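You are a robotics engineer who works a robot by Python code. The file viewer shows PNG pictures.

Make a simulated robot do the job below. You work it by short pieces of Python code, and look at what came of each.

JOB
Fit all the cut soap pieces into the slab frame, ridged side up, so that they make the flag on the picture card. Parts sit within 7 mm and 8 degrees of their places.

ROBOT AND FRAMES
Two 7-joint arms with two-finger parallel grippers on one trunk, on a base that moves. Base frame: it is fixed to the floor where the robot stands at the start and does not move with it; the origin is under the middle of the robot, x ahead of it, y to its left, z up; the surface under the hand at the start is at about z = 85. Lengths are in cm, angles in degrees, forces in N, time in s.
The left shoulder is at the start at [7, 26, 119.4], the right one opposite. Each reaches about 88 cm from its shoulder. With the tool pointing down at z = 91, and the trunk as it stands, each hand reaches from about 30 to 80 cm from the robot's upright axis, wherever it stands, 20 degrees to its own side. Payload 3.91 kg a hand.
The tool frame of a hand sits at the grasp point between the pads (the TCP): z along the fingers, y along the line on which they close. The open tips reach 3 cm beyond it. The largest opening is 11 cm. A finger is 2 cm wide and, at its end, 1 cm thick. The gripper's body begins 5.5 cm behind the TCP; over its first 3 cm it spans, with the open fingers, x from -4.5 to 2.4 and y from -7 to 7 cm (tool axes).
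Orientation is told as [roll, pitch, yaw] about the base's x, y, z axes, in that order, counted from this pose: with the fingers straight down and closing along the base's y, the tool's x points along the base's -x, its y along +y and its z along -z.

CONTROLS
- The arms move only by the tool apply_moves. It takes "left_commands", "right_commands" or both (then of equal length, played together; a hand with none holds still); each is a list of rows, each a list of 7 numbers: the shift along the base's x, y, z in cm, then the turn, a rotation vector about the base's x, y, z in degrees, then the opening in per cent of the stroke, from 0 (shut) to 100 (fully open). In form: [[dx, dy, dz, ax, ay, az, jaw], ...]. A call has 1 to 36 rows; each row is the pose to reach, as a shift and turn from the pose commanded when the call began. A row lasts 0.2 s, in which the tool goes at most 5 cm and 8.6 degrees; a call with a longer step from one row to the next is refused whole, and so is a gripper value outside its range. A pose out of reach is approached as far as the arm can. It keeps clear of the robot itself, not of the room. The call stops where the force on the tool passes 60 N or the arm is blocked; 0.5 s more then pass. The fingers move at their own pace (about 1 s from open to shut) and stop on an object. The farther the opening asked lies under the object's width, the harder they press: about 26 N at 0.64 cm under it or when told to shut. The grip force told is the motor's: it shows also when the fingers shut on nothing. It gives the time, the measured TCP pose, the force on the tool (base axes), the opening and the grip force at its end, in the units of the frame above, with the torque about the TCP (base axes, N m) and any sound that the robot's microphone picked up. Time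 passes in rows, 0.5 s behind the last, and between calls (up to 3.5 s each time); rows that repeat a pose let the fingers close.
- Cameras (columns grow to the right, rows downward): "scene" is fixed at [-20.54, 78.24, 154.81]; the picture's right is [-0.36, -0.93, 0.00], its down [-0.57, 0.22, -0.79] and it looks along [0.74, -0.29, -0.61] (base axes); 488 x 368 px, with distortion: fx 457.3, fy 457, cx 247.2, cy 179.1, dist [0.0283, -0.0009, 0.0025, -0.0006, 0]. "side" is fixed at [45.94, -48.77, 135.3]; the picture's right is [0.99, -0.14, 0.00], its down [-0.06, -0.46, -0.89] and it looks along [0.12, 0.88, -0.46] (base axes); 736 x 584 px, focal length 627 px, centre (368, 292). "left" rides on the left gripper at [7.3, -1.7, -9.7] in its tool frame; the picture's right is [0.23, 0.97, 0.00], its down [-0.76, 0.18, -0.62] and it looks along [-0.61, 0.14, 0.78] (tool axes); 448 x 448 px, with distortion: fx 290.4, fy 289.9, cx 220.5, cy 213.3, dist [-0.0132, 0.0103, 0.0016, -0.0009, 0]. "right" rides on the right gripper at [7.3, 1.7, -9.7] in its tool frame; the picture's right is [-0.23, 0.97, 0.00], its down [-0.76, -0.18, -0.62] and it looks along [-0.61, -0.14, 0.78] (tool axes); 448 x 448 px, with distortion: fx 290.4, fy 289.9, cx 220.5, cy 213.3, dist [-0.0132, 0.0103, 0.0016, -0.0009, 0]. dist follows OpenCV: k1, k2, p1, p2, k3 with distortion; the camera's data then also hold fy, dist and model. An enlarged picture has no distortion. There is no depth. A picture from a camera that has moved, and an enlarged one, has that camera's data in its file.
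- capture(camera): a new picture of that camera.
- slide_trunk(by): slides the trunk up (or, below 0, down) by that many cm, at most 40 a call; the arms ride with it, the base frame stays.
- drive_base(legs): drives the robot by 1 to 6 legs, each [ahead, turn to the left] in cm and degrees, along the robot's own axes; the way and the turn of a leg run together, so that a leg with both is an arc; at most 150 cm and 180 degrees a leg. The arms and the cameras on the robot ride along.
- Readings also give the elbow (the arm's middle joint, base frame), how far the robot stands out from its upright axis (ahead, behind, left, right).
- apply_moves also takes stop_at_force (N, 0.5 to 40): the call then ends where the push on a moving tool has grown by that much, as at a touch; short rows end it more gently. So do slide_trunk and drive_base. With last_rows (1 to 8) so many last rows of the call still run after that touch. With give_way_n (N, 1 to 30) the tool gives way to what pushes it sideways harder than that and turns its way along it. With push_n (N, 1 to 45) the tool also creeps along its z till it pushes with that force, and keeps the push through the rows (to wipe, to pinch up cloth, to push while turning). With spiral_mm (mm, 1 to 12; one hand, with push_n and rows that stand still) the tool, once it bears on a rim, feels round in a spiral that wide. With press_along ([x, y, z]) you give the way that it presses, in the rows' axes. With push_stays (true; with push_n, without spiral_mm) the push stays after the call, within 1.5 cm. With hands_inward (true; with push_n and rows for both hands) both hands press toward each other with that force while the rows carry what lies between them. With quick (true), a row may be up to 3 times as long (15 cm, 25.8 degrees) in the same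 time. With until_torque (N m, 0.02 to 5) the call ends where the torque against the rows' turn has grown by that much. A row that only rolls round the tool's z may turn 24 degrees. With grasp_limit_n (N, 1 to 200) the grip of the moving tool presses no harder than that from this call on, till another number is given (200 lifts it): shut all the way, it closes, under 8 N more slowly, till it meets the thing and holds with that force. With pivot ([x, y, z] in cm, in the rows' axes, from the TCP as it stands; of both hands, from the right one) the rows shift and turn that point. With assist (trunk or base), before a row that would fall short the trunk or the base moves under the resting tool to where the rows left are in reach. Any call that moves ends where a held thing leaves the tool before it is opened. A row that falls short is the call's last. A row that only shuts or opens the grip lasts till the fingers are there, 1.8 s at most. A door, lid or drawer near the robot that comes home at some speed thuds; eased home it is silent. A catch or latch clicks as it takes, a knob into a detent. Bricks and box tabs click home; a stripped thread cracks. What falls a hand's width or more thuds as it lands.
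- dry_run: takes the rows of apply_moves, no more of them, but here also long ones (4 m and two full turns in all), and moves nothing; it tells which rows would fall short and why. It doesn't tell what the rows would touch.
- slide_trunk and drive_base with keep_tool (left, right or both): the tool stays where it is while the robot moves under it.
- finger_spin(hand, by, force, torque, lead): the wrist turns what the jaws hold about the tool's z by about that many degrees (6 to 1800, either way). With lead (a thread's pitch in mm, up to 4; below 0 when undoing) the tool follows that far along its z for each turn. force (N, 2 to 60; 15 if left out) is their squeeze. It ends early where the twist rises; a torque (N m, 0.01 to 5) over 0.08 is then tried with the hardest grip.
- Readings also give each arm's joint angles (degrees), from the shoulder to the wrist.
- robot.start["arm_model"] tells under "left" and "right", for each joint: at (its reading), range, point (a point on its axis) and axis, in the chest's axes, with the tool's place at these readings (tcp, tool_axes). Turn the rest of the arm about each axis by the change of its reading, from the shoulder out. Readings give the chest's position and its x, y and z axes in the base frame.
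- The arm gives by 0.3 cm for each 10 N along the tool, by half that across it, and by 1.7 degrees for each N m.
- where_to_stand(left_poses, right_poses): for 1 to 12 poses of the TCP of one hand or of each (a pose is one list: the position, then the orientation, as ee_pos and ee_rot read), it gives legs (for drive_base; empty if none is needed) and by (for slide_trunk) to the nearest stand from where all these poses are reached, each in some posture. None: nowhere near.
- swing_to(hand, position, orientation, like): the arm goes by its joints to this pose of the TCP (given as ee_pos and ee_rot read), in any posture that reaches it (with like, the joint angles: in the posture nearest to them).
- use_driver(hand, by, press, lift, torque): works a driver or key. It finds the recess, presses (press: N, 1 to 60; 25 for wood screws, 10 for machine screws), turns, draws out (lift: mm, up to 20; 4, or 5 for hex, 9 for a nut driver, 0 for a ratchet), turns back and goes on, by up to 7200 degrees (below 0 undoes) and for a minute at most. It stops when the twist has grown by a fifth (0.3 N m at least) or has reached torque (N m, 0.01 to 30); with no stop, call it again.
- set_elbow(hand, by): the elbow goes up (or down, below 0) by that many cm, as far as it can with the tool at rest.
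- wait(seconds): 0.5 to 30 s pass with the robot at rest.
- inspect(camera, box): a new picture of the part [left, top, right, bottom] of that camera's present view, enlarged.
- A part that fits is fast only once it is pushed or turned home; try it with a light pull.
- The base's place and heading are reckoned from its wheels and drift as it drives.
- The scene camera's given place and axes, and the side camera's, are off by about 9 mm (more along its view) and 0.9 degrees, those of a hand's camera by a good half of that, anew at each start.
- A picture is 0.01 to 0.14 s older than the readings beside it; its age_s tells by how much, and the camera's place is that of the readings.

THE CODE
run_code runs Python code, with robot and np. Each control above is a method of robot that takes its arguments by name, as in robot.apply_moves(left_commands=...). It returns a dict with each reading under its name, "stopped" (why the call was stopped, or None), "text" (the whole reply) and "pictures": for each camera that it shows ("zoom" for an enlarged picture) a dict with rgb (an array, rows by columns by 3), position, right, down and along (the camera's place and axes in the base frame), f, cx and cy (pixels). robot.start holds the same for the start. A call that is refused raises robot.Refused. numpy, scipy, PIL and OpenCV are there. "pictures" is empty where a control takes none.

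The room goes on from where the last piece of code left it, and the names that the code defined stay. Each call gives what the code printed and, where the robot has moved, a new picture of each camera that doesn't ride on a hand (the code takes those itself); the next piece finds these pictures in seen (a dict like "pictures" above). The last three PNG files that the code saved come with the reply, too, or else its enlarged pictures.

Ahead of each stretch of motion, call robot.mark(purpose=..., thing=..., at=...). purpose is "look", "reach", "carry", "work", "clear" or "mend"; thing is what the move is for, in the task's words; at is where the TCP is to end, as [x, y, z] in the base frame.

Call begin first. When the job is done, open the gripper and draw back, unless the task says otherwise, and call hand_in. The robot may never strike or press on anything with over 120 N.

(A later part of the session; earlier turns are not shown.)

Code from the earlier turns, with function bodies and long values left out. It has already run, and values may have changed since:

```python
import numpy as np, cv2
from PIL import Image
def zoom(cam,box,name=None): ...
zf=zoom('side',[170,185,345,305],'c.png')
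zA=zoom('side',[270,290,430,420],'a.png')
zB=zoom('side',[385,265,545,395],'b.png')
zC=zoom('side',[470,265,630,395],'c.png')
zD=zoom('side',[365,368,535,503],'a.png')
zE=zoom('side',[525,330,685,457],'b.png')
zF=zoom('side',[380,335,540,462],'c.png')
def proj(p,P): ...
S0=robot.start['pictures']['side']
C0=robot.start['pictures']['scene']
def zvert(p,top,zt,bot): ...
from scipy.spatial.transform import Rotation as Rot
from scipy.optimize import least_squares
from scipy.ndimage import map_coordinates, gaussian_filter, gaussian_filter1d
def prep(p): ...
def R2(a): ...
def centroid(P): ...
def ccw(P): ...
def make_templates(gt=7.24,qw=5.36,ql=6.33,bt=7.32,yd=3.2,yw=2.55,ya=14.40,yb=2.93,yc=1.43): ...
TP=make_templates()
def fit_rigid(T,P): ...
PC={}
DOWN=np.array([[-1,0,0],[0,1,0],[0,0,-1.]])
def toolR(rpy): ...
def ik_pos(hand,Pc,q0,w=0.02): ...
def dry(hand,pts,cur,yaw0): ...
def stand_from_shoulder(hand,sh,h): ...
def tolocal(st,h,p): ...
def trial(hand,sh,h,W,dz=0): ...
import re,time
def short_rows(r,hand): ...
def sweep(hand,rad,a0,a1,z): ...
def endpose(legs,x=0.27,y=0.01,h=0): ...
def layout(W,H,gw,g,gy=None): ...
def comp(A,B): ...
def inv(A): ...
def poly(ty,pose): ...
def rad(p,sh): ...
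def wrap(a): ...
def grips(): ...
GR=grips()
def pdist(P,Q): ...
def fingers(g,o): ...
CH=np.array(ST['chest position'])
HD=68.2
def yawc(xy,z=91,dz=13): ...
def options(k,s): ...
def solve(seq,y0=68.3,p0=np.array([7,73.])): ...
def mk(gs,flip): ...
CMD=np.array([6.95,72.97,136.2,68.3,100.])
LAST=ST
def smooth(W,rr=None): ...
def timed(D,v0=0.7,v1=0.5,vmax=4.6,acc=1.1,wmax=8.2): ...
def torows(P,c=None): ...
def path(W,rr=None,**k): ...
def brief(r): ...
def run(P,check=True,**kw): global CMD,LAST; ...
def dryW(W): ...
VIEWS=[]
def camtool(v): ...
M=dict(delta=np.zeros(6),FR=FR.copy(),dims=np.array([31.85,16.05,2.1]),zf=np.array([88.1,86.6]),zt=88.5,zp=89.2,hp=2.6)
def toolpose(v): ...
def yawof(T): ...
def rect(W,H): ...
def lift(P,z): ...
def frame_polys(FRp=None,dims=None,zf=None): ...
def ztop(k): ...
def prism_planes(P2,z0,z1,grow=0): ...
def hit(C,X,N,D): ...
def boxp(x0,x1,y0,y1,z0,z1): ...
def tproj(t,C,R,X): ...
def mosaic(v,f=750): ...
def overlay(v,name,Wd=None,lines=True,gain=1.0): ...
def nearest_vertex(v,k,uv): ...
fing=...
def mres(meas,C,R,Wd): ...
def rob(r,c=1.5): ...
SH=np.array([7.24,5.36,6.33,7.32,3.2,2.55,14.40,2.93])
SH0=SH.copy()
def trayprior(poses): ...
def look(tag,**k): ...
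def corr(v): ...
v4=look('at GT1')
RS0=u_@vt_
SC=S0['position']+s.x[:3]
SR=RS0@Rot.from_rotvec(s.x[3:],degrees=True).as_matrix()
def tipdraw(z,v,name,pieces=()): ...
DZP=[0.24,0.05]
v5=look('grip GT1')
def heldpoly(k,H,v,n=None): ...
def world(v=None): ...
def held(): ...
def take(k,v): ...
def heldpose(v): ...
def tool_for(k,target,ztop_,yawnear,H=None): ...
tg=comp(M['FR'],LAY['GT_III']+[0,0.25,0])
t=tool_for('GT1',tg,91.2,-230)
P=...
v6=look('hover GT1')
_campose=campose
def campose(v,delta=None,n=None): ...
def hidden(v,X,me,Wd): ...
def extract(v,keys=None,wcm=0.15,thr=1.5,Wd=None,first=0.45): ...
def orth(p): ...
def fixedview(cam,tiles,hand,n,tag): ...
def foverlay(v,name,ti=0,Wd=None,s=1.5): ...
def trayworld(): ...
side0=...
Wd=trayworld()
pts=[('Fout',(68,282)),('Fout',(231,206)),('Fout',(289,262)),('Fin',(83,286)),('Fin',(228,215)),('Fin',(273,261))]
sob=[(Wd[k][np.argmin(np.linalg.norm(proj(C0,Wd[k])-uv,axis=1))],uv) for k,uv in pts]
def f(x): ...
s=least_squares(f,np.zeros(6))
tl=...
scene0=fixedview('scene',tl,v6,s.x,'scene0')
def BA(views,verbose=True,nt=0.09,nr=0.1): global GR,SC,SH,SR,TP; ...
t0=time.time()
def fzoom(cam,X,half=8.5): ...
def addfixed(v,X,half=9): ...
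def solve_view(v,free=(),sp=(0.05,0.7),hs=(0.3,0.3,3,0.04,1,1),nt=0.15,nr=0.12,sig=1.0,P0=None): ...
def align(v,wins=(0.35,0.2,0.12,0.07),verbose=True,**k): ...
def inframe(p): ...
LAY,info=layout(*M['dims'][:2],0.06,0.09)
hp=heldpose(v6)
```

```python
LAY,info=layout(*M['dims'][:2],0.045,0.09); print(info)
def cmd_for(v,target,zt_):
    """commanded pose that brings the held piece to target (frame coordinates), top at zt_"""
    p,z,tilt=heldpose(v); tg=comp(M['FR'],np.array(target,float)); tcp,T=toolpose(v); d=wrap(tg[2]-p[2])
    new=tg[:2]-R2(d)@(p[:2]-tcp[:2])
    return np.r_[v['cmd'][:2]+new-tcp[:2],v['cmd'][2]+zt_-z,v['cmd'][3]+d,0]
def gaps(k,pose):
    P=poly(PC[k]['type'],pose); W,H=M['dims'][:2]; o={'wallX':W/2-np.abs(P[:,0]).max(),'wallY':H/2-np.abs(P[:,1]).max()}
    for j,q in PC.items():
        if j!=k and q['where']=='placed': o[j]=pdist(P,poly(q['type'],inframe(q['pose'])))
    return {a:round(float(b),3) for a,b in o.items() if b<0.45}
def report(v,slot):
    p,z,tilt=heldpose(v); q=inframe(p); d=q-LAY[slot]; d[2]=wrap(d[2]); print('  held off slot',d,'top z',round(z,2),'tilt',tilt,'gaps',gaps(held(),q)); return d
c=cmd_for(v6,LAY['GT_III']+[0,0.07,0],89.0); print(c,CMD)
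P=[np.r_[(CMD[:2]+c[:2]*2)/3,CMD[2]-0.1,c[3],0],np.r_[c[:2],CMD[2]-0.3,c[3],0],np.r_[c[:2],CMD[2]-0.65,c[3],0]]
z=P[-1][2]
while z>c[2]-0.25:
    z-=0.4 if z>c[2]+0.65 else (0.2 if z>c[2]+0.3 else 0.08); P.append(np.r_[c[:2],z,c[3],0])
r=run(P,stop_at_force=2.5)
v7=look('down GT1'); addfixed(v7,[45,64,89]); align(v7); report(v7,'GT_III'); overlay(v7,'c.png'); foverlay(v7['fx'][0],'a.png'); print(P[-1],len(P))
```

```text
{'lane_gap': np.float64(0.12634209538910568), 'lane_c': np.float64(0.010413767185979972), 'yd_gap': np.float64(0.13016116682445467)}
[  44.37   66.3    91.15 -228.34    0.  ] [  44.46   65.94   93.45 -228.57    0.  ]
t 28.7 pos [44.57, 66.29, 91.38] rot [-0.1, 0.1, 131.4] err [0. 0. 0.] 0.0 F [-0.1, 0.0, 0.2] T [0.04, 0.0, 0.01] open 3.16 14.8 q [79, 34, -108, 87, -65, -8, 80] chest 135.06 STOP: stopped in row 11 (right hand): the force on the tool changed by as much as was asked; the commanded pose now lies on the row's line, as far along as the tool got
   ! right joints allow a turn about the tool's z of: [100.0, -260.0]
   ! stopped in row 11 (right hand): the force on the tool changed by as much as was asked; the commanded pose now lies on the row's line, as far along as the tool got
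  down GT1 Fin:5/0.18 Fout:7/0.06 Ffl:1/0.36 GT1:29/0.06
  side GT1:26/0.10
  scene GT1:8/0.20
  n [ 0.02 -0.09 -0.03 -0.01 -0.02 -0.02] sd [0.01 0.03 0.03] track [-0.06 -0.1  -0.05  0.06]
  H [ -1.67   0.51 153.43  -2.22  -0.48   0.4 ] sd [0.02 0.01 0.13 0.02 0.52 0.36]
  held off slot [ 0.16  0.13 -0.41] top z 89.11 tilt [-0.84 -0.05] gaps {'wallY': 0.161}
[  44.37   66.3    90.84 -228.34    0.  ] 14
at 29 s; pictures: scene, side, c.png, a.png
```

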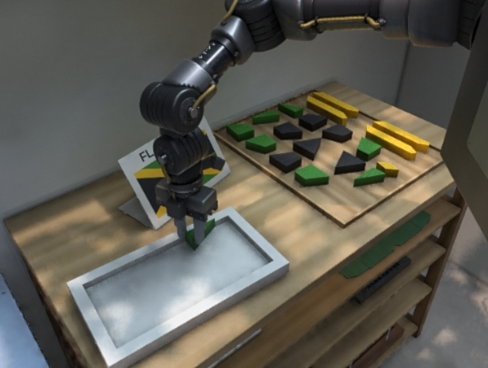

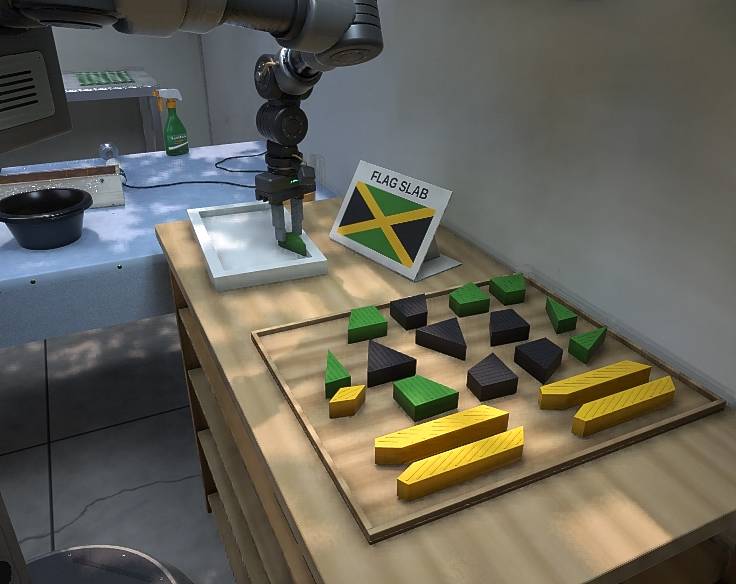

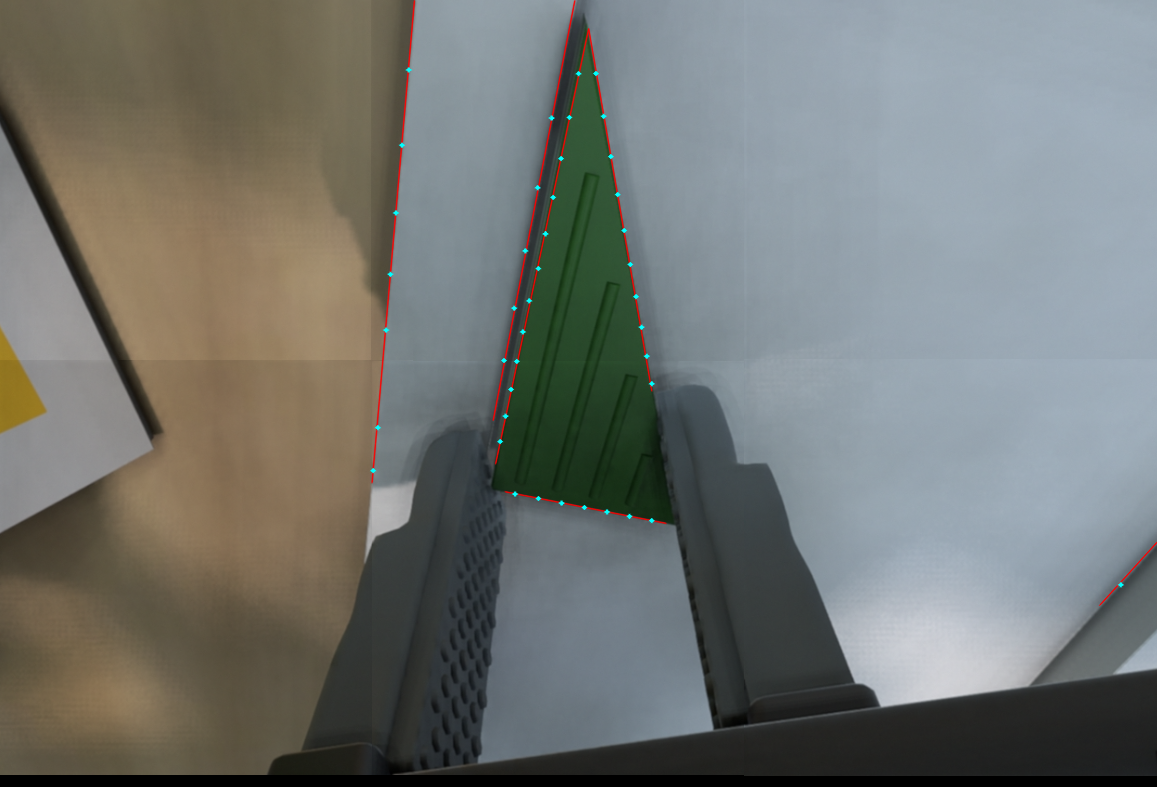

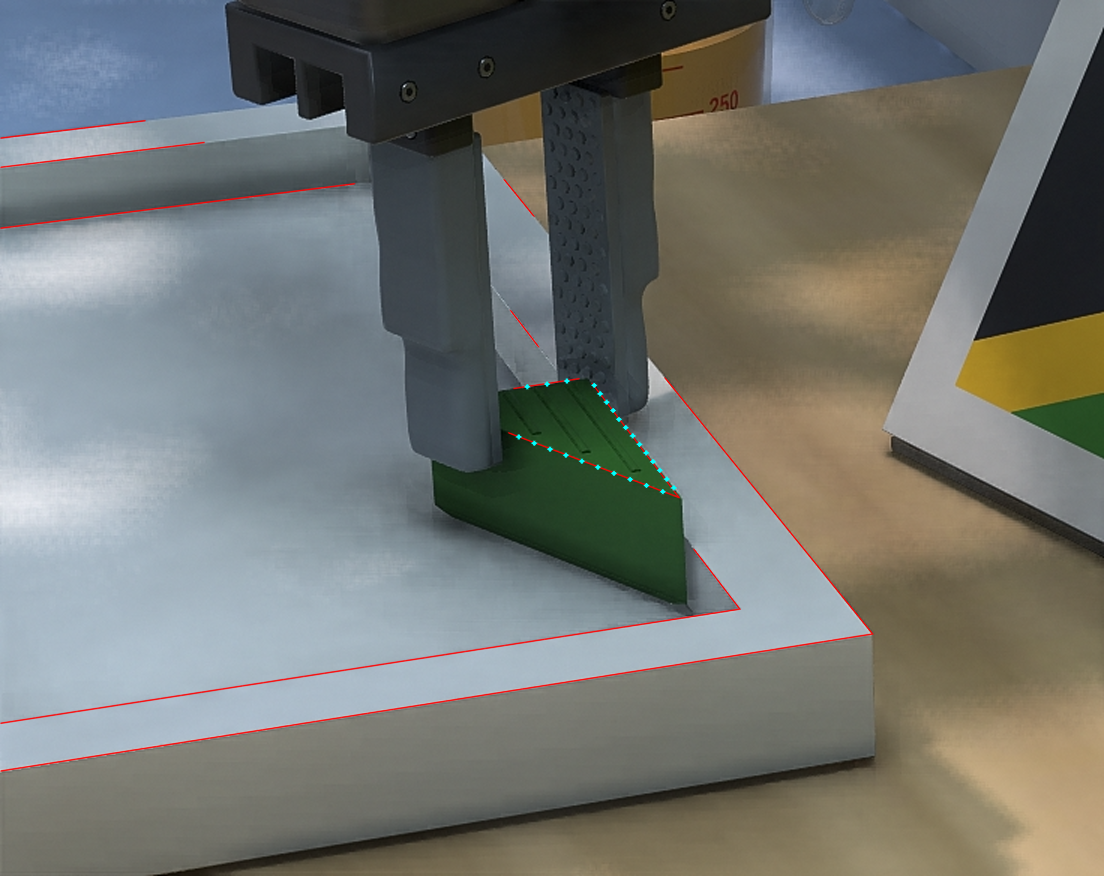

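```python
CMD=np.array([c[0],c[1],91.25,c[3],0]); v7['cmd']=CMD.copy()
TRK=np.array([0.15,-0.1,0.07])
def run(P,check=True,**kw):
    global CMD,LAST
    P=np.array(P,float); assert len(P)<=36,len(P)
    rows=torows(P)
    if check:
        t=robot.dry_run(right_commands=rows)['text']
        if 'every row is in reach' not in t: raise RuntimeError(t)
    r=robot.apply_moves(right_commands=rows,**kw); LAST=r
    if r['stopped']:
        m=re.search(r'row (\d+)',r['stopped']); i=int(m.group(1)) if m else len(P); Q=np.vstack([CMD,P])[:i+1]
        D=np.vstack([a+(b-a)*np.linspace(0,1,21)[:,None] for a,b in zip(Q[:-1],Q[1:])]); e=np.array(r['right_ee_pos'])-TRK
        CMD=D[np.argmin(np.linalg.norm(D[:,:3]-e,axis=1))].copy()
    else: CMD=P[-1].copy()
    brief(r); return r
def brief(r):
    e=np.array(r['right_ee_pos'])-CMD[:3]
    print('t',r['time'],'pos',r['right_ee_pos'],'rot',r['right_ee_rot'],'err',e.round(2),'F',r['right_ft_force'],'T',r['right_torque'],'open',r['right_opening'],r['right_finger_force'],'q',np.round(r['right_joint angles']).astype(int).tolist(),'chest',r['chest position'][2],('STOP: '+r['stopped']) if r['stopped'] else '')
    known=('time','left_','right_','trunk','robot x','stands','chest','right joints allow','stopped in')
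    for l in r['text'].split('\n'):
        if l.strip() and not l.startswith(known): print('   !',l)
c=cmd_for(v7,LAY['GT_III']+[-0.02,0,0],89.13); print(c-CMD)
run([(CMD+c)/2,c])
v8=look('slid GT1'); addfixed(v8,[45,64,89]); align(v8); report(v8,'GT_III')
```

```text
[ 0.16 -0.14  0.02  0.41  0.  ]
t 29.3 pos [44.66, 66.19, 91.31] rot [-0.2, 0.1, 131.9] err [0.13 0.03 0.04] F [-0.4, 0.0, -0.1] T [0.04, 0.03, -0.01] open 3.16 15.6 q [79, 34, -108, 87, -65, -8, 79] chest 135.06 
  slid GT1 Fin:3/0.39 Fout:7/0.04 Ffl:1/0.18 GT1:29/0.05
  side GT1:26/0.10
  scene GT1:8/0.18
  n [ 0.08  0.05 -0.01  0.   -0.01 -0.03] sd [0.01 0.03 0.03] track [ 0.1  -0.07  0.03 -0.09]
  H [ -1.68   0.51 153.42  -2.22  -0.55   0.33] sd [0.02 0.01 0.13 0.03 0.52 0.36]
  held off slot [0.02 0.03 0.11] top z 89.09 tilt [-0.81 -0.02] gaps {'wallY': 0.063}
at 29 s; pictures: scene, side, 292_zoom.png, 293_zoom.png, 294_zoom.png
```

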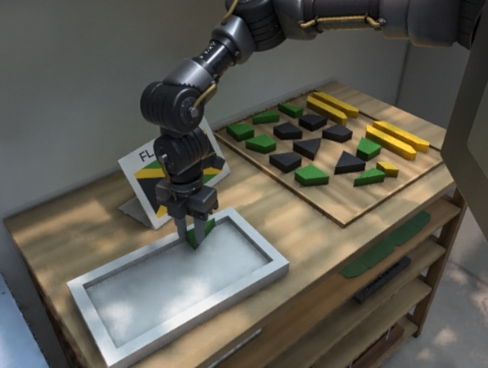

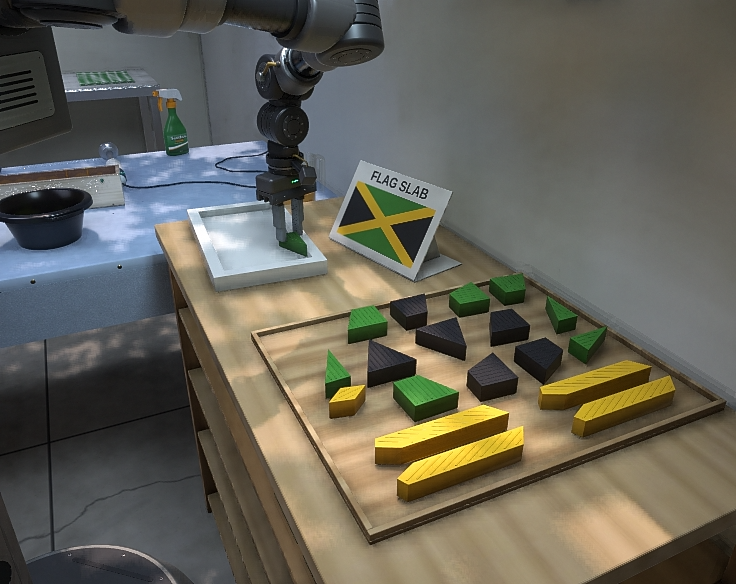

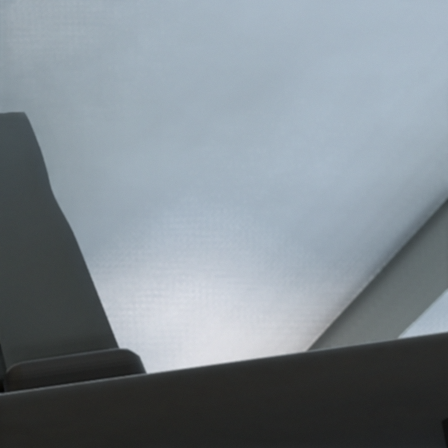

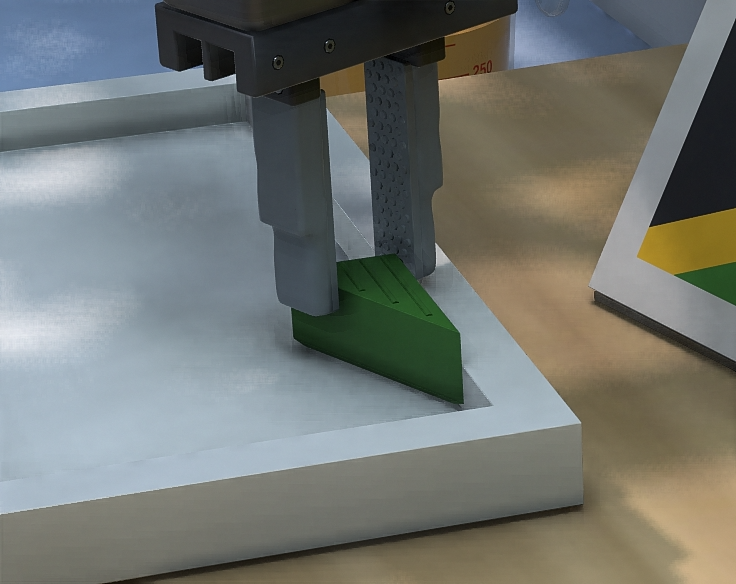

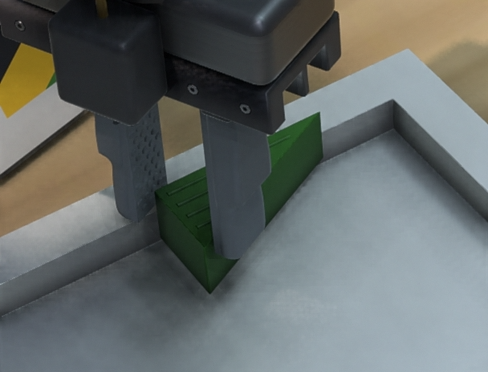

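```python
NAME={'GT':'green triangle soap piece','GQ':'green four-sided soap piece','BQ':'black four-sided soap piece','BT':'black triangle soap piece','Y':'yellow bar soap piece','YD':'yellow centre soap piece'}
def nm(k): return NAME['YD' if k=='YD' else k[:-1]]
M['zp']=89.07
def blank():
    Image.fromarray(np.zeros((4,4,3),np.uint8)).save('x.png')
def release(slot,up=3.0,extra=0.9):
    k=held(); v=VIEWS[-1]; p,z,_=heldpose(v); jaw=(LAST['right_opening']+extra)/11*100
    robot.mark(purpose='clear',thing=nm(k),at=[float(x) for x in CMD[:3]+[0,0,up]])
    run([np.r_[CMD[:4],jaw],np.r_[CMD[:2],CMD[2]+0.7,CMD[3],jaw],np.r_[CMD[:2],CMD[2]+up*0.7,CMD[3],jaw],np.r_[CMD[:2],CMD[2]+up,CMD[3],jaw]])
    PC[k].update(where='placed',pose=p.copy(),sp=(0.15,2),slot=slot)
    v=look('released '+k); addfixed(v,np.r_[p[:2],89]); align(v,wins=(0.3,0.2,0.12,0.07)); state(); return v
def state():
    o=[]
    for j,q in PC.items():
        if q['where']=='placed': d=inframe(q['pose'])-LAY[q['slot']]; d[2]=wrap(d[2]) if j!='YD' else (d[2]+90)%180-90; o.append('%s(%.2f,%.2f,%.1f)'%(q['slot'],*d))
    print('  placed:',' '.join(o))
def gripgoal(k,gk,yp,depth):
    g=comp(PC[k]['pose'],GR[gk][0]); y=yp+((g[2]-yp+90)%180-90)
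    return np.r_[g[:2]-TRK[:2],M['zt']+3-depth-TRK[2],y,(GR[gk][1]+1.1)/11*100]
def lerpyaw(W,y0,y1,j0,j1,a=0.0,b=1.0):
    W=np.array(W,float); s=np.r_[0,np.cumsum(np.linalg.norm(np.diff(W[:,:2],axis=0),axis=1))]; s=s/s[-1]
    return [np.r_[w,y0+(y1-y0)*t,j0+(j1-j0)*t] for w,t in zip(W,s)]
SHO=np.array([25,24.6])
def via(p,q):
    """corner that keeps the path off the shoulder and the card"""
    if p[0]>66: return [np.array([56,40.5])] if (p[1]>24 or q[0]>41) else [np.array([54,41.])]
    m=np.array([52,41.]); d=q-p; t=np.clip(((SHO-p)@d)/(d@d),0,1)
    return [m] if np.linalg.norm(p+t*d-SHO)<26 and 0<t<1 else []
def reach(k,gk,yp,depth=0.68,zc=95.3,zl=93.3):
    g=gripgoal(k,gk,yp,depth); robot.mark(purpose='reach',thing=nm(k),at=[float(x) for x in g[:3]+TRK])
    mid=via(g[:2],CMD[:2]); W=lerpyaw([CMD[:3]]+[np.r_[m,zc] for m in mid]+[np.r_[g[:2],zl+0.6]],CMD[3],g[3],CMD[4],g[4])[1:]+[g]
    P=path(W,rr=[10]*len(mid)+[(2.0,1.3)],v1=0.35); return P,g
def checkgrip(k):
    v=look('at '+k); align(v,verbose=False); tcp,T=toolpose(v); g=comp(PC[k]['pose'],GR[PC[k]['type']][0]); c=T.T@(np.r_[g[:2],M['zt']]-tcp)
    print('  grip point in tool',c[:2],'depth',round(3-c[2],2),'yaw off',round((g[2]-yawof(T)+90)%180-90,2),'track',corr(v),'n',v['n'][:3],len(v['meas'])); return v,c
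v=release('GT_III'); overlay(v,'b.png')
P,g=reach('GT2','GTm',-277); print(len(P),P[-7:]); run(P); v,c=checkgrip('GT2'); overlay(v,'c.png')
```

```text
t 30.7 pos [44.64, 65.85, 94.11] rot [-0.2, 0.1, 131.9] err [ 0.11 -0.31 -0.16] F [0.0, -0.1, -0.6] T [0.04, 0.01, -0.03] open 4.08 0.0 q [82, 36, -107, 91, -68, -7, 81] chest 135.06 
  released GT1 Fin:8/0.16 Fout:7/0.11 Ffl:7/0.01 GT1:35/0.05
  side GT1:35/0.12
  scene GT1:18/0.17
  n [ 0.16  0.05 -0.06 -0.02  0.1   0.02] sd [0.01 0.02 0.02] track [ 0.14 -0.29 -0.1  -0.07]
  moved GT1 [-0.   -0.03  0.22]
  placed: GT_III(-0.01,0.04,0.3)
15 [[  51.55   34.21   94.85 -260.37   38.62]
 [  51.41   29.8    94.6  -264.72   38.85]
 [  51.17   25.39   94.32 -269.05   39.08]
 [  50.97   21.51   94.07 -272.86   39.28]
 [  50.83   18.89   93.22 -275.44   39.42]
 [  50.82   18.74   91.38 -275.59   39.43]
 [  50.82   18.74   90.54 -275.59   39.43]]
t 34.6 pos [50.91, 18.7, 90.55] rot [-0.1, 0.2, 84.4] err [ 0.09 -0.04  0.01] F [0.9, 0.4, -1.2] T [0.01, -0.01, 0.01] open 4.35 0.1 q [65, 103, -129, 127, -30, -28, 80] chest 134.91 
  grip point in tool [0.06 0.06] depth 0.72 yaw off 0.07 track [ 0.21 -0.03  0.03 -0.07] n [ 0.08 -0.04 -0.13] 81
at 35 s; pictures: scene, side, b.png, c.png
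```

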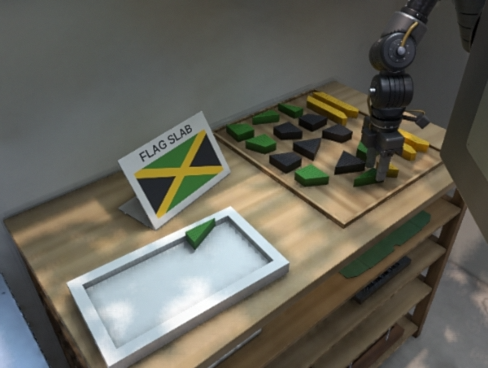

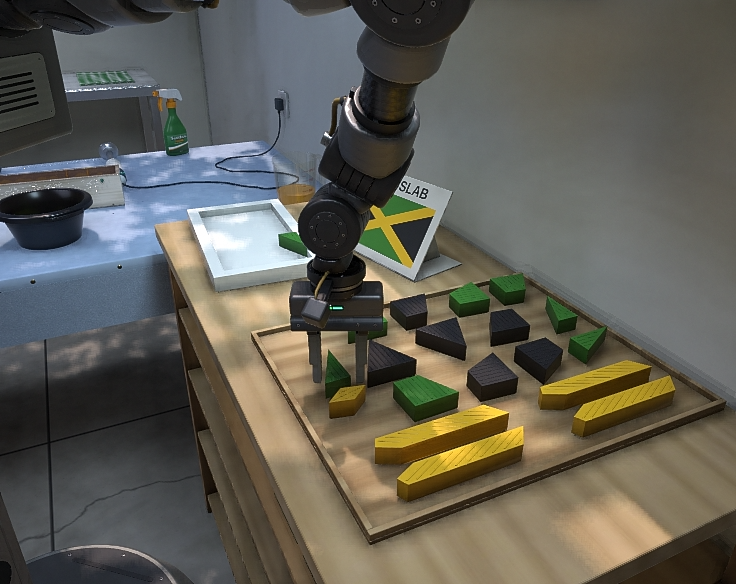

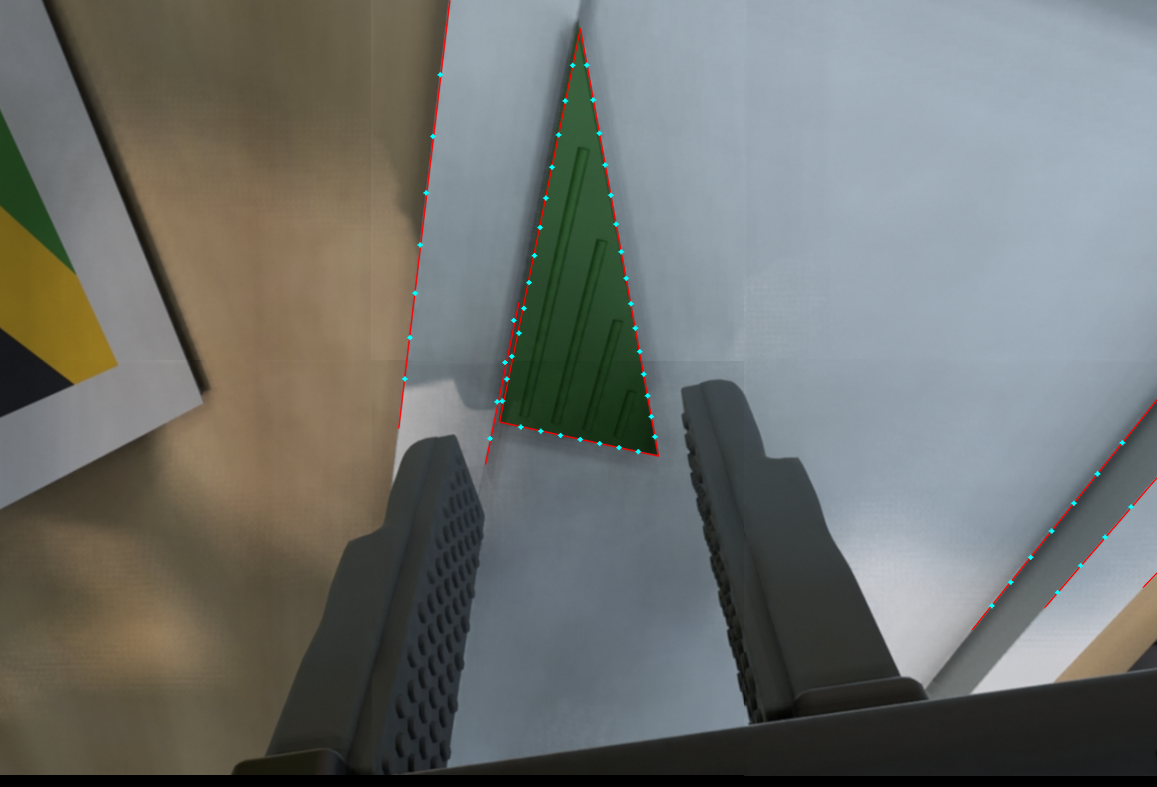

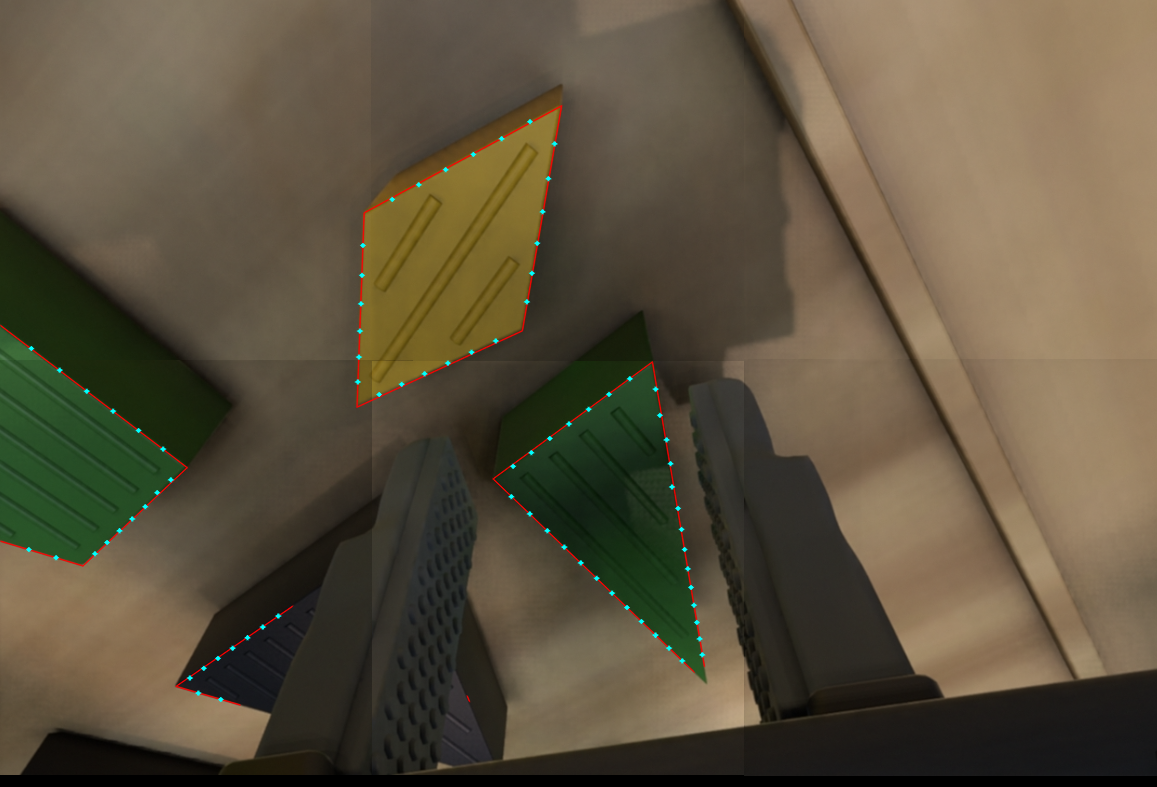

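```python
def recal(verbose=False):
    global LAY,info
    F0=M['FR'].copy(); BA([side0,scene0]+[u for u in VIEWS if 'meas' in u],verbose=verbose)
    for q in PC.values():
        if q['where']=='placed': q['pose']=comp(M['FR'],comp(inv(F0),q['pose']))
    LAY,info=layout(*M['dims'][:2],0.045,0.09)
recal(True); print(info)
def grip(k,force=15):
    v0_=VIEWS[-1]; r=run([np.r_[CMD[:4],0]],grasp_limit_n=force); w=GR[PC[k]['type']][1]
    v=look('grip '+k); tcp,T=toolpose(v0_); take(k,v0_); v0_['where'][k]='tray'; v['where'][k]='held'
    H=PC[k]['H']; g=comp(H[:3],GR[PC[k]['type']][0]); da=(g[2]+90)%180-90
    H[2]-=da; H[:2]=R2(-da)@(H[:2]-g[:2])+[g[0],0]; PC[k]['H0']=H.copy()
    tc2,_=toolpose(v); v['n']=np.r_[tcp-tc2,0,0,0]; align(v,wins=(0.25,0.15,0.1,0.07),verbose=False); PC[k]['H0']=PC[k]['H'].copy()
    n=sum(m[0]==k for m in v['meas']); print('  width',round(w,2),'H',PC[k]['H'],'edges',n)
    assert abs(r['right_opening']-w)<0.3
    return v
def carry(k,slot,ys,off,ztop_,zc=96.2,up=94.8):
    t=tool_for(k,comp(M['FR'],LAY[slot]+np.r_[off,0]),ztop_,ys); t[:3]-=TRK
    robot.mark(purpose='carry',thing=nm(k),at=[float(x) for x in tool_for(k,comp(M['FR'],LAY[slot]),M['zp'],ys)[:3]])
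    mid=via(CMD[:2],t[:2]); W=lerpyaw([np.r_[CMD[:2],up]]+[np.r_[m,zc] for m in mid]+[np.r_[t[:2],zc]],CMD[3],t[3],0,0)+[np.r_[t,0]]
    return path(W,rr=[(1.3,2)]+[10]*len(mid)+[(2.5,1.4)],v0=0.4,v1=0.3,acc=0.9)
def see(tag,slot,wins=(0.35,0.2,0.12,0.07),half=9):
    v=look(tag); addfixed(v,np.r_[comp(M['FR'],LAY[slot])[:2],89.5],half); align(v,wins=wins); d=report(v,slot); return v,d
def slide(v,slot,bias,ztop_,n=None,**kw):
    c=cmd_for(v,LAY[slot]+np.r_[bias,0],ztop_); L=np.linalg.norm(c[:3]-CMD[:3]); n=n or (2 if L<0.3 else 3)
    return run([CMD+(c-CMD)*(1-(1-(i+1)/n)**1.6) for i in range(n)],**kw)
grip('GT2'); P=carry('GT2','GT_II',-103,[0,-0.5],M['zp']+0.3); print(len(P),P[-6:]); run(P)
v,d=see('low GT2','GT_II'); overlay(v,'c.png'); foverlay(v['fx'][0],'a.png'); foverlay(v['fx'][1],'b.png')
```

```text
delta [-0.168 -0.063  0.243  0.403  0.154 -0.308] [0.027 0.034 0.044 0.067 0.073 0.074] pad [ 0.107 -0.006]
frame [ 36.763  70.337 105.297  32.062  16.077   2.149  88.002  86.437] [0.046 0.055 0.078 0.039 0.02  0.004 0.058 0.067]
zt 88.307 0.058 shape [ 7.23   5.389  6.374  7.33   3.204  2.581 14.494  2.929]
side0 1080 med mrad 0.05 [ 1.429  0.459 -0.224  0.134 -0.179  1.567]
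scene0 993 med mrad 0.07 [-1.588 -0.341 -0.321  0.525 -0.058  1.21 ]
start 238 med mrad 0.12 [ 0.017  0.057 -0.039  0.077  0.033  0.017]
over frame 189 med mrad 0.19 [-0.004 -0.032 -0.021 -0.021  0.016  0.077]
way to GT1 149 med mrad 0.33 [ 0.065  0.116 -0.113  0.014 -0.05   0.024]
over GT1 83 med mrad 0.29 [-0.067  0.008  0.009  0.024  0.061 -0.045]
at GT1 61 med mrad 0.35 [-0.04  -0.039  0.166 -0.059  0.027 -0.004]
grip GT1 27 med mrad 0.28 [ 0.011 -0.086  0.082  0.006  0.003 -0.006]
hover GT1 24 med mrad 0.48 [-0.065 -0.018 -0.076 -0.005  0.041  0.014]
down GT1 13 med mrad 0.25 [-0.058 -0.016  0.041 -0.001 -0.004 -0.008]
slid GT1 11 med mrad 0.63 [ 0.026  0.007  0.086  0.003 -0.014 -0.027]
released GT1 22 med mrad 0.27 [ 0.085  0.023 -0.011  0.008 -0.042 -0.004]
at GT2 81 med mrad 0.21 [ 0.042 -0.013 -0.116 -0.035  0.009 -0.008]
{'lane_gap': np.float64(0.1276117516218871), 'lane_c': np.float64(0.010258406152745758), 'yd_gap': np.float64(0.14165666995220572)}
t 36.4 pos [50.92, 18.71, 90.54] rot [-0.1, 0.2, 84.4] err [ 0.1  -0.03  0.  ] F [0.2, 0.6, 2.0] T [-0.02, 0.0, 0.02] open 3.15 15.6 q [65, 103, -129, 127, -30, -28, 80] chest 134.91 
  width 3.23 H [   1.42    0.53 -153.03   -2.26   -0.05   -0.88] edges 18
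28 [[  35.38   59.34   96.2  -116.64    0.  ]
 [  33.94   60.93   96.2  -109.38    0.  ]
 [  32.79   62.2    95.82 -103.6     0.  ]
 [  32.41   62.62   93.83 -101.67    0.  ]
 [  32.41   62.62   92.28 -101.67    0.  ]
 [  32.41   62.62   91.56 -101.67    0.  ]]
t 42.5 pos [32.63, 62.54, 91.39] rot [0.1, 0.2, -101.8] err [ 0.22 -0.08 -0.17] F [-1.2, 0.0, -0.4] T [-0.01, -0.04, 0.0] open 3.15 15.2 q [79, 26, -111, 104, -67, -16, -23] chest 135.3 
  low GT2 Fin:10/0.04 Fout:8/0.03 Ffl:15/0.23 GT2:18/0.05
  side GT1:3/0.04 GT2:26/0.13
  scene GT2:1/0.04
  n [-0.02  0.03 -0.17  0.1   0.11  0.13] sd [0.02 0.04 0.03] track [ 0.25 -0.12 -0.17 -0.17]
  H [   1.43    0.49 -152.65   -2.26   -0.91   -0.93] sd [0.02 0.01 0.27 0.04 0.72 0.39]
  held off slot [-0.03 -0.53  0.22] top z 89.13 tilt [1.01 0.41] gaps {}
at 42 s; pictures: scene, side, c.png, a.png, b.png
```

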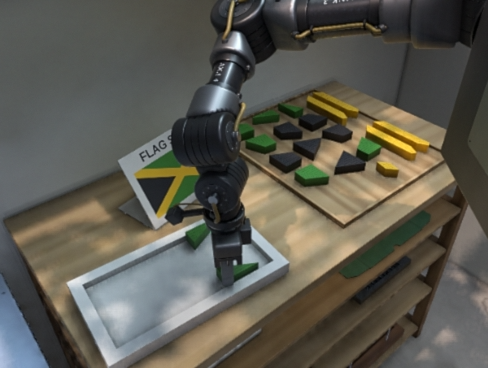

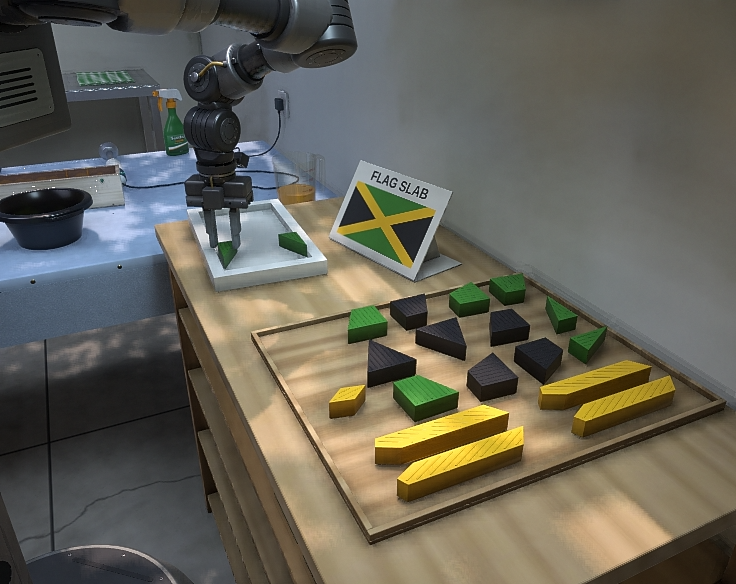

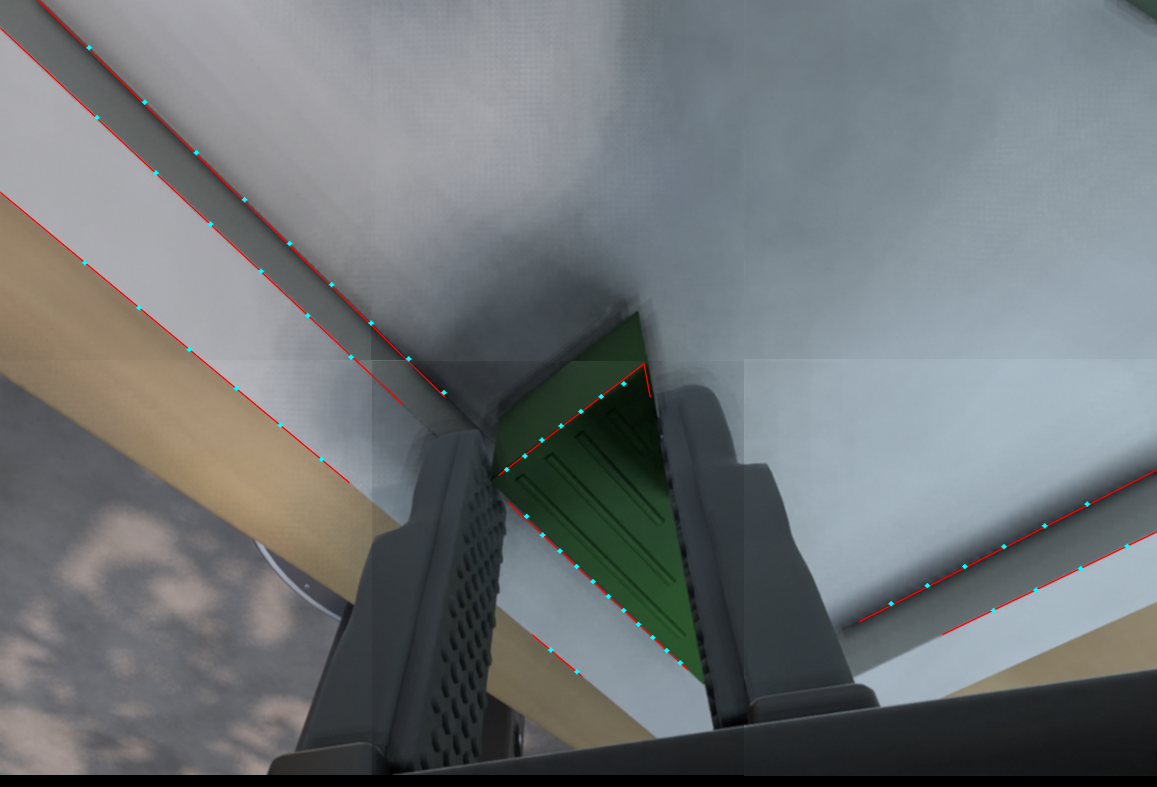

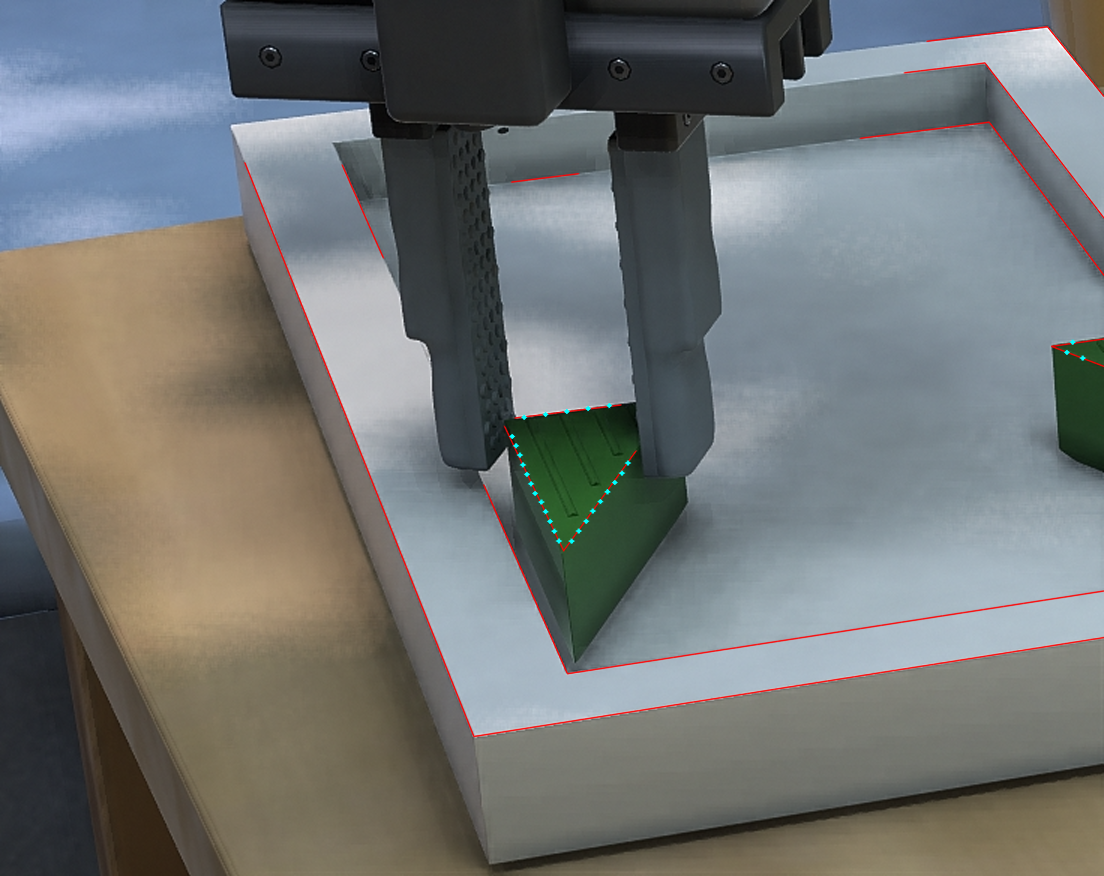

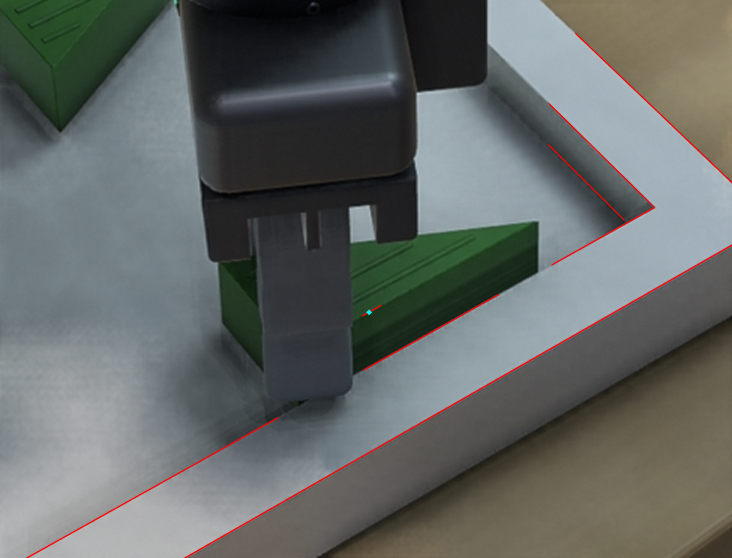

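```python
def timed(D,v0=0.7,v1=0.5,vmax=4.6,acc=1.1,wmax=8.2,dec=0.55):
    d=np.diff(D,axis=0); ds=np.maximum(np.linalg.norm(d[:,:3],axis=1),np.abs(d[:,3])*4.6/wmax)+1e-9; s=np.r_[0,np.cumsum(ds)]; sm=(s[1:]+s[:-1])/2; e=s[-1]-sm
    v=np.minimum(vmax,np.minimum(np.sqrt(v0**2+2*acc*sm),np.minimum(0.22+0.75*e,np.sqrt(0.04+2*dec*e+0.03*e*e))))
    t=np.r_[0,np.cumsum(ds/v)]; N=max(1,int(np.ceil(t[-1]))); tt=np.linspace(0,t[-1],N+1)[1:]
    return np.stack([np.interp(tt,t,D[:,j]) for j in range(5)],1)
slide(v,'GT_II',[-0.02,0],M['zp']+0.05)
v,d=see('slid GT2','GT_II',wins=(0.25,0.12,0.07)); blank()
```

```text
t 43.3 pos [32.04, 62.28, 91.57] rot [0.1, 0.2, -101.8] err [ 0.14 -0.21  0.02] F [0.5, -0.5, -0.8] T [0.03, 0.03, 0.0] open 3.15 15.2 q [79, 26, -111, 105, -67, -16, -22] chest 135.3 
  slid GT2 Fin:11/0.03 Fout:11/0.01 Ffl:13/0.21 GT2:18/0.03
  side GT1:3/0.04 GT2:26/0.14
  scene 
  n [ 0.02  0.02 -0.02  0.06  0.05  0.07] sd [0.02 0.04 0.03] track [ 0.26 -0.11  0.01  0.06]
  H [   1.39    0.52 -153.27   -2.26   -0.44   -0.49] sd [0.02 0.01 0.26 0.03 0.73 0.4 ]
  held off slot [ 0.   -0.07 -0.39] top z 89.3 tilt [0.54 0.19] gaps {'wallY': 0.083}
at 43 s; pictures: scene, side
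```

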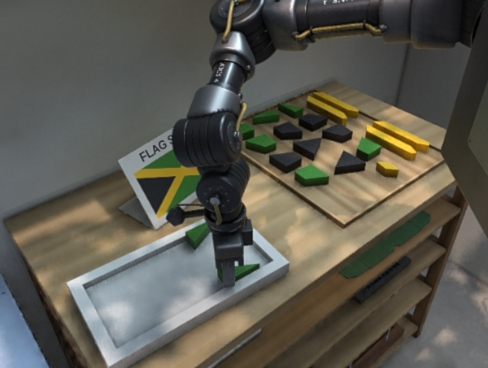

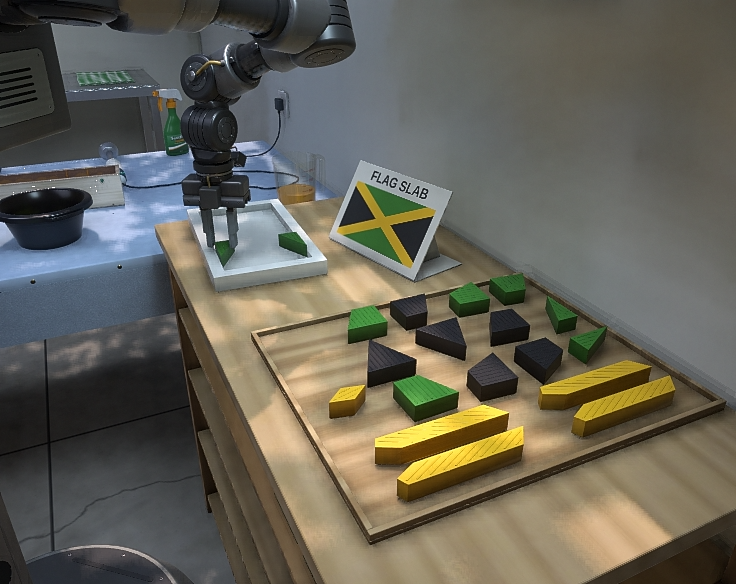

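```python
def release(slot,up=3.0,extra=0.9,pre=None,half=9):
    k=held(); v=VIEWS[-1]; p,z,_=heldpose(v); jaw=(LAST['right_opening']+extra)/11*100; rows=[]; c=CMD.copy()
    if pre is not None:
        c=cmd_for(v,LAY[slot]+np.r_[pre[0],0],pre[1]); rows=[c.copy()]; p=comp(M['FR'],LAY[slot]+np.r_[pre[0],0])
        run([CMD+(c-CMD)*0.7,c]); rows=[]
    robot.mark(purpose='clear',thing=nm(k),at=[float(x) for x in c[:3]+TRK+[0,0,up]])
    run(rows+[np.r_[c[:4],jaw],np.r_[c[:2],c[2]+0.7,c[3],jaw],np.r_[c[:2],c[2]+up*0.7,c[3],jaw],np.r_[c[:2],c[2]+up,c[3],jaw]])
    PC[k].update(where='placed',pose=p.copy(),sp=(0.15,2),slot=slot)
    v=look('released '+k); addfixed(v,np.r_[p[:2],89],half); align(v,wins=(0.3,0.2,0.12,0.07)); state(); return v
v=release('GT_II',pre=([-0.02,-0.02],M['zp']+0.03)); overlay(v,'c.png')
P,g=reach('GT3','GTm',-280); print(len(P),g); print(robot.dry_run(right_commands=torows(P))['text'])
def qsim(P,dz):
    q=np.array(LAST['right_joint angles'][:6])
    for p in P:
        pc=np.r_[R2(-HD)@(p[:2]+TRK[:2]-CH[:2]),p[2]-119.4-dz]; q,e,y0=ik_pos('right',pc,q)
    return q.round(0),round(e,2)
for dz in (15.8,13,11,9): print(dz,qsim(P,dz))
```

```text
t 43.9 pos [31.97, 62.31, 91.44] rot [0.2, 0.3, -101.7] err [ 0.12 -0.14  0.08] F [2.6, -0.3, 1.5] T [0.0, -0.06, 0.16] open 3.15 15.6 q [79, 26, -111, 105, -67, -17, -22] chest 135.31 
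t 45.6 pos [31.99, 62.26, 94.41] rot [0.0, -0.2, -101.7] err [ 0.14 -0.19  0.05] F [-0.6, 0.2, 0.0] T [0.0, -0.04, 0.0] open 4.09 0.1 q [82, 26, -110, 108, -70, -14, -19] chest 135.3 
  released GT2 Fin:14/0.01 Fout:23/0.03 Ffl:15/0.28 GT2:35/0.06
  side GT1:3/0.08 GT2:35/0.12
  scene GT1:7/0.09 GT2:21/0.11
  n [ 0.08  0.01 -0.02  0.01  0.01  0.06] sd [0.02 0.03 0.03] track [ 0.16 -0.11  0.04 -0.04]
  moved GT1 [ 0.04 -0.05  0.05]
  placed: GT_III(-0.06,0.01,0.3) GT_II(-0.01,0.01,-0.0)
28 [  86.33   30.97   90.56 -278.44   39.39]
every row is in reach
15.8 (array([  65.,   62., -128.,   24.,  -43.,   44.]), np.float64(0.0))
13 (array([  71.,   64., -124.,   27.,  -53.,   39.]), np.float64(0.0))
11 (array([  75.,   66., -122.,   28.,  -58.,   35.]), np.float64(0.0))
9 (array([  79.,   68., -121.,   30.,  -62.,   32.]), np.float64(0.0))
at 46 s; pictures: scene, side, c.png
```

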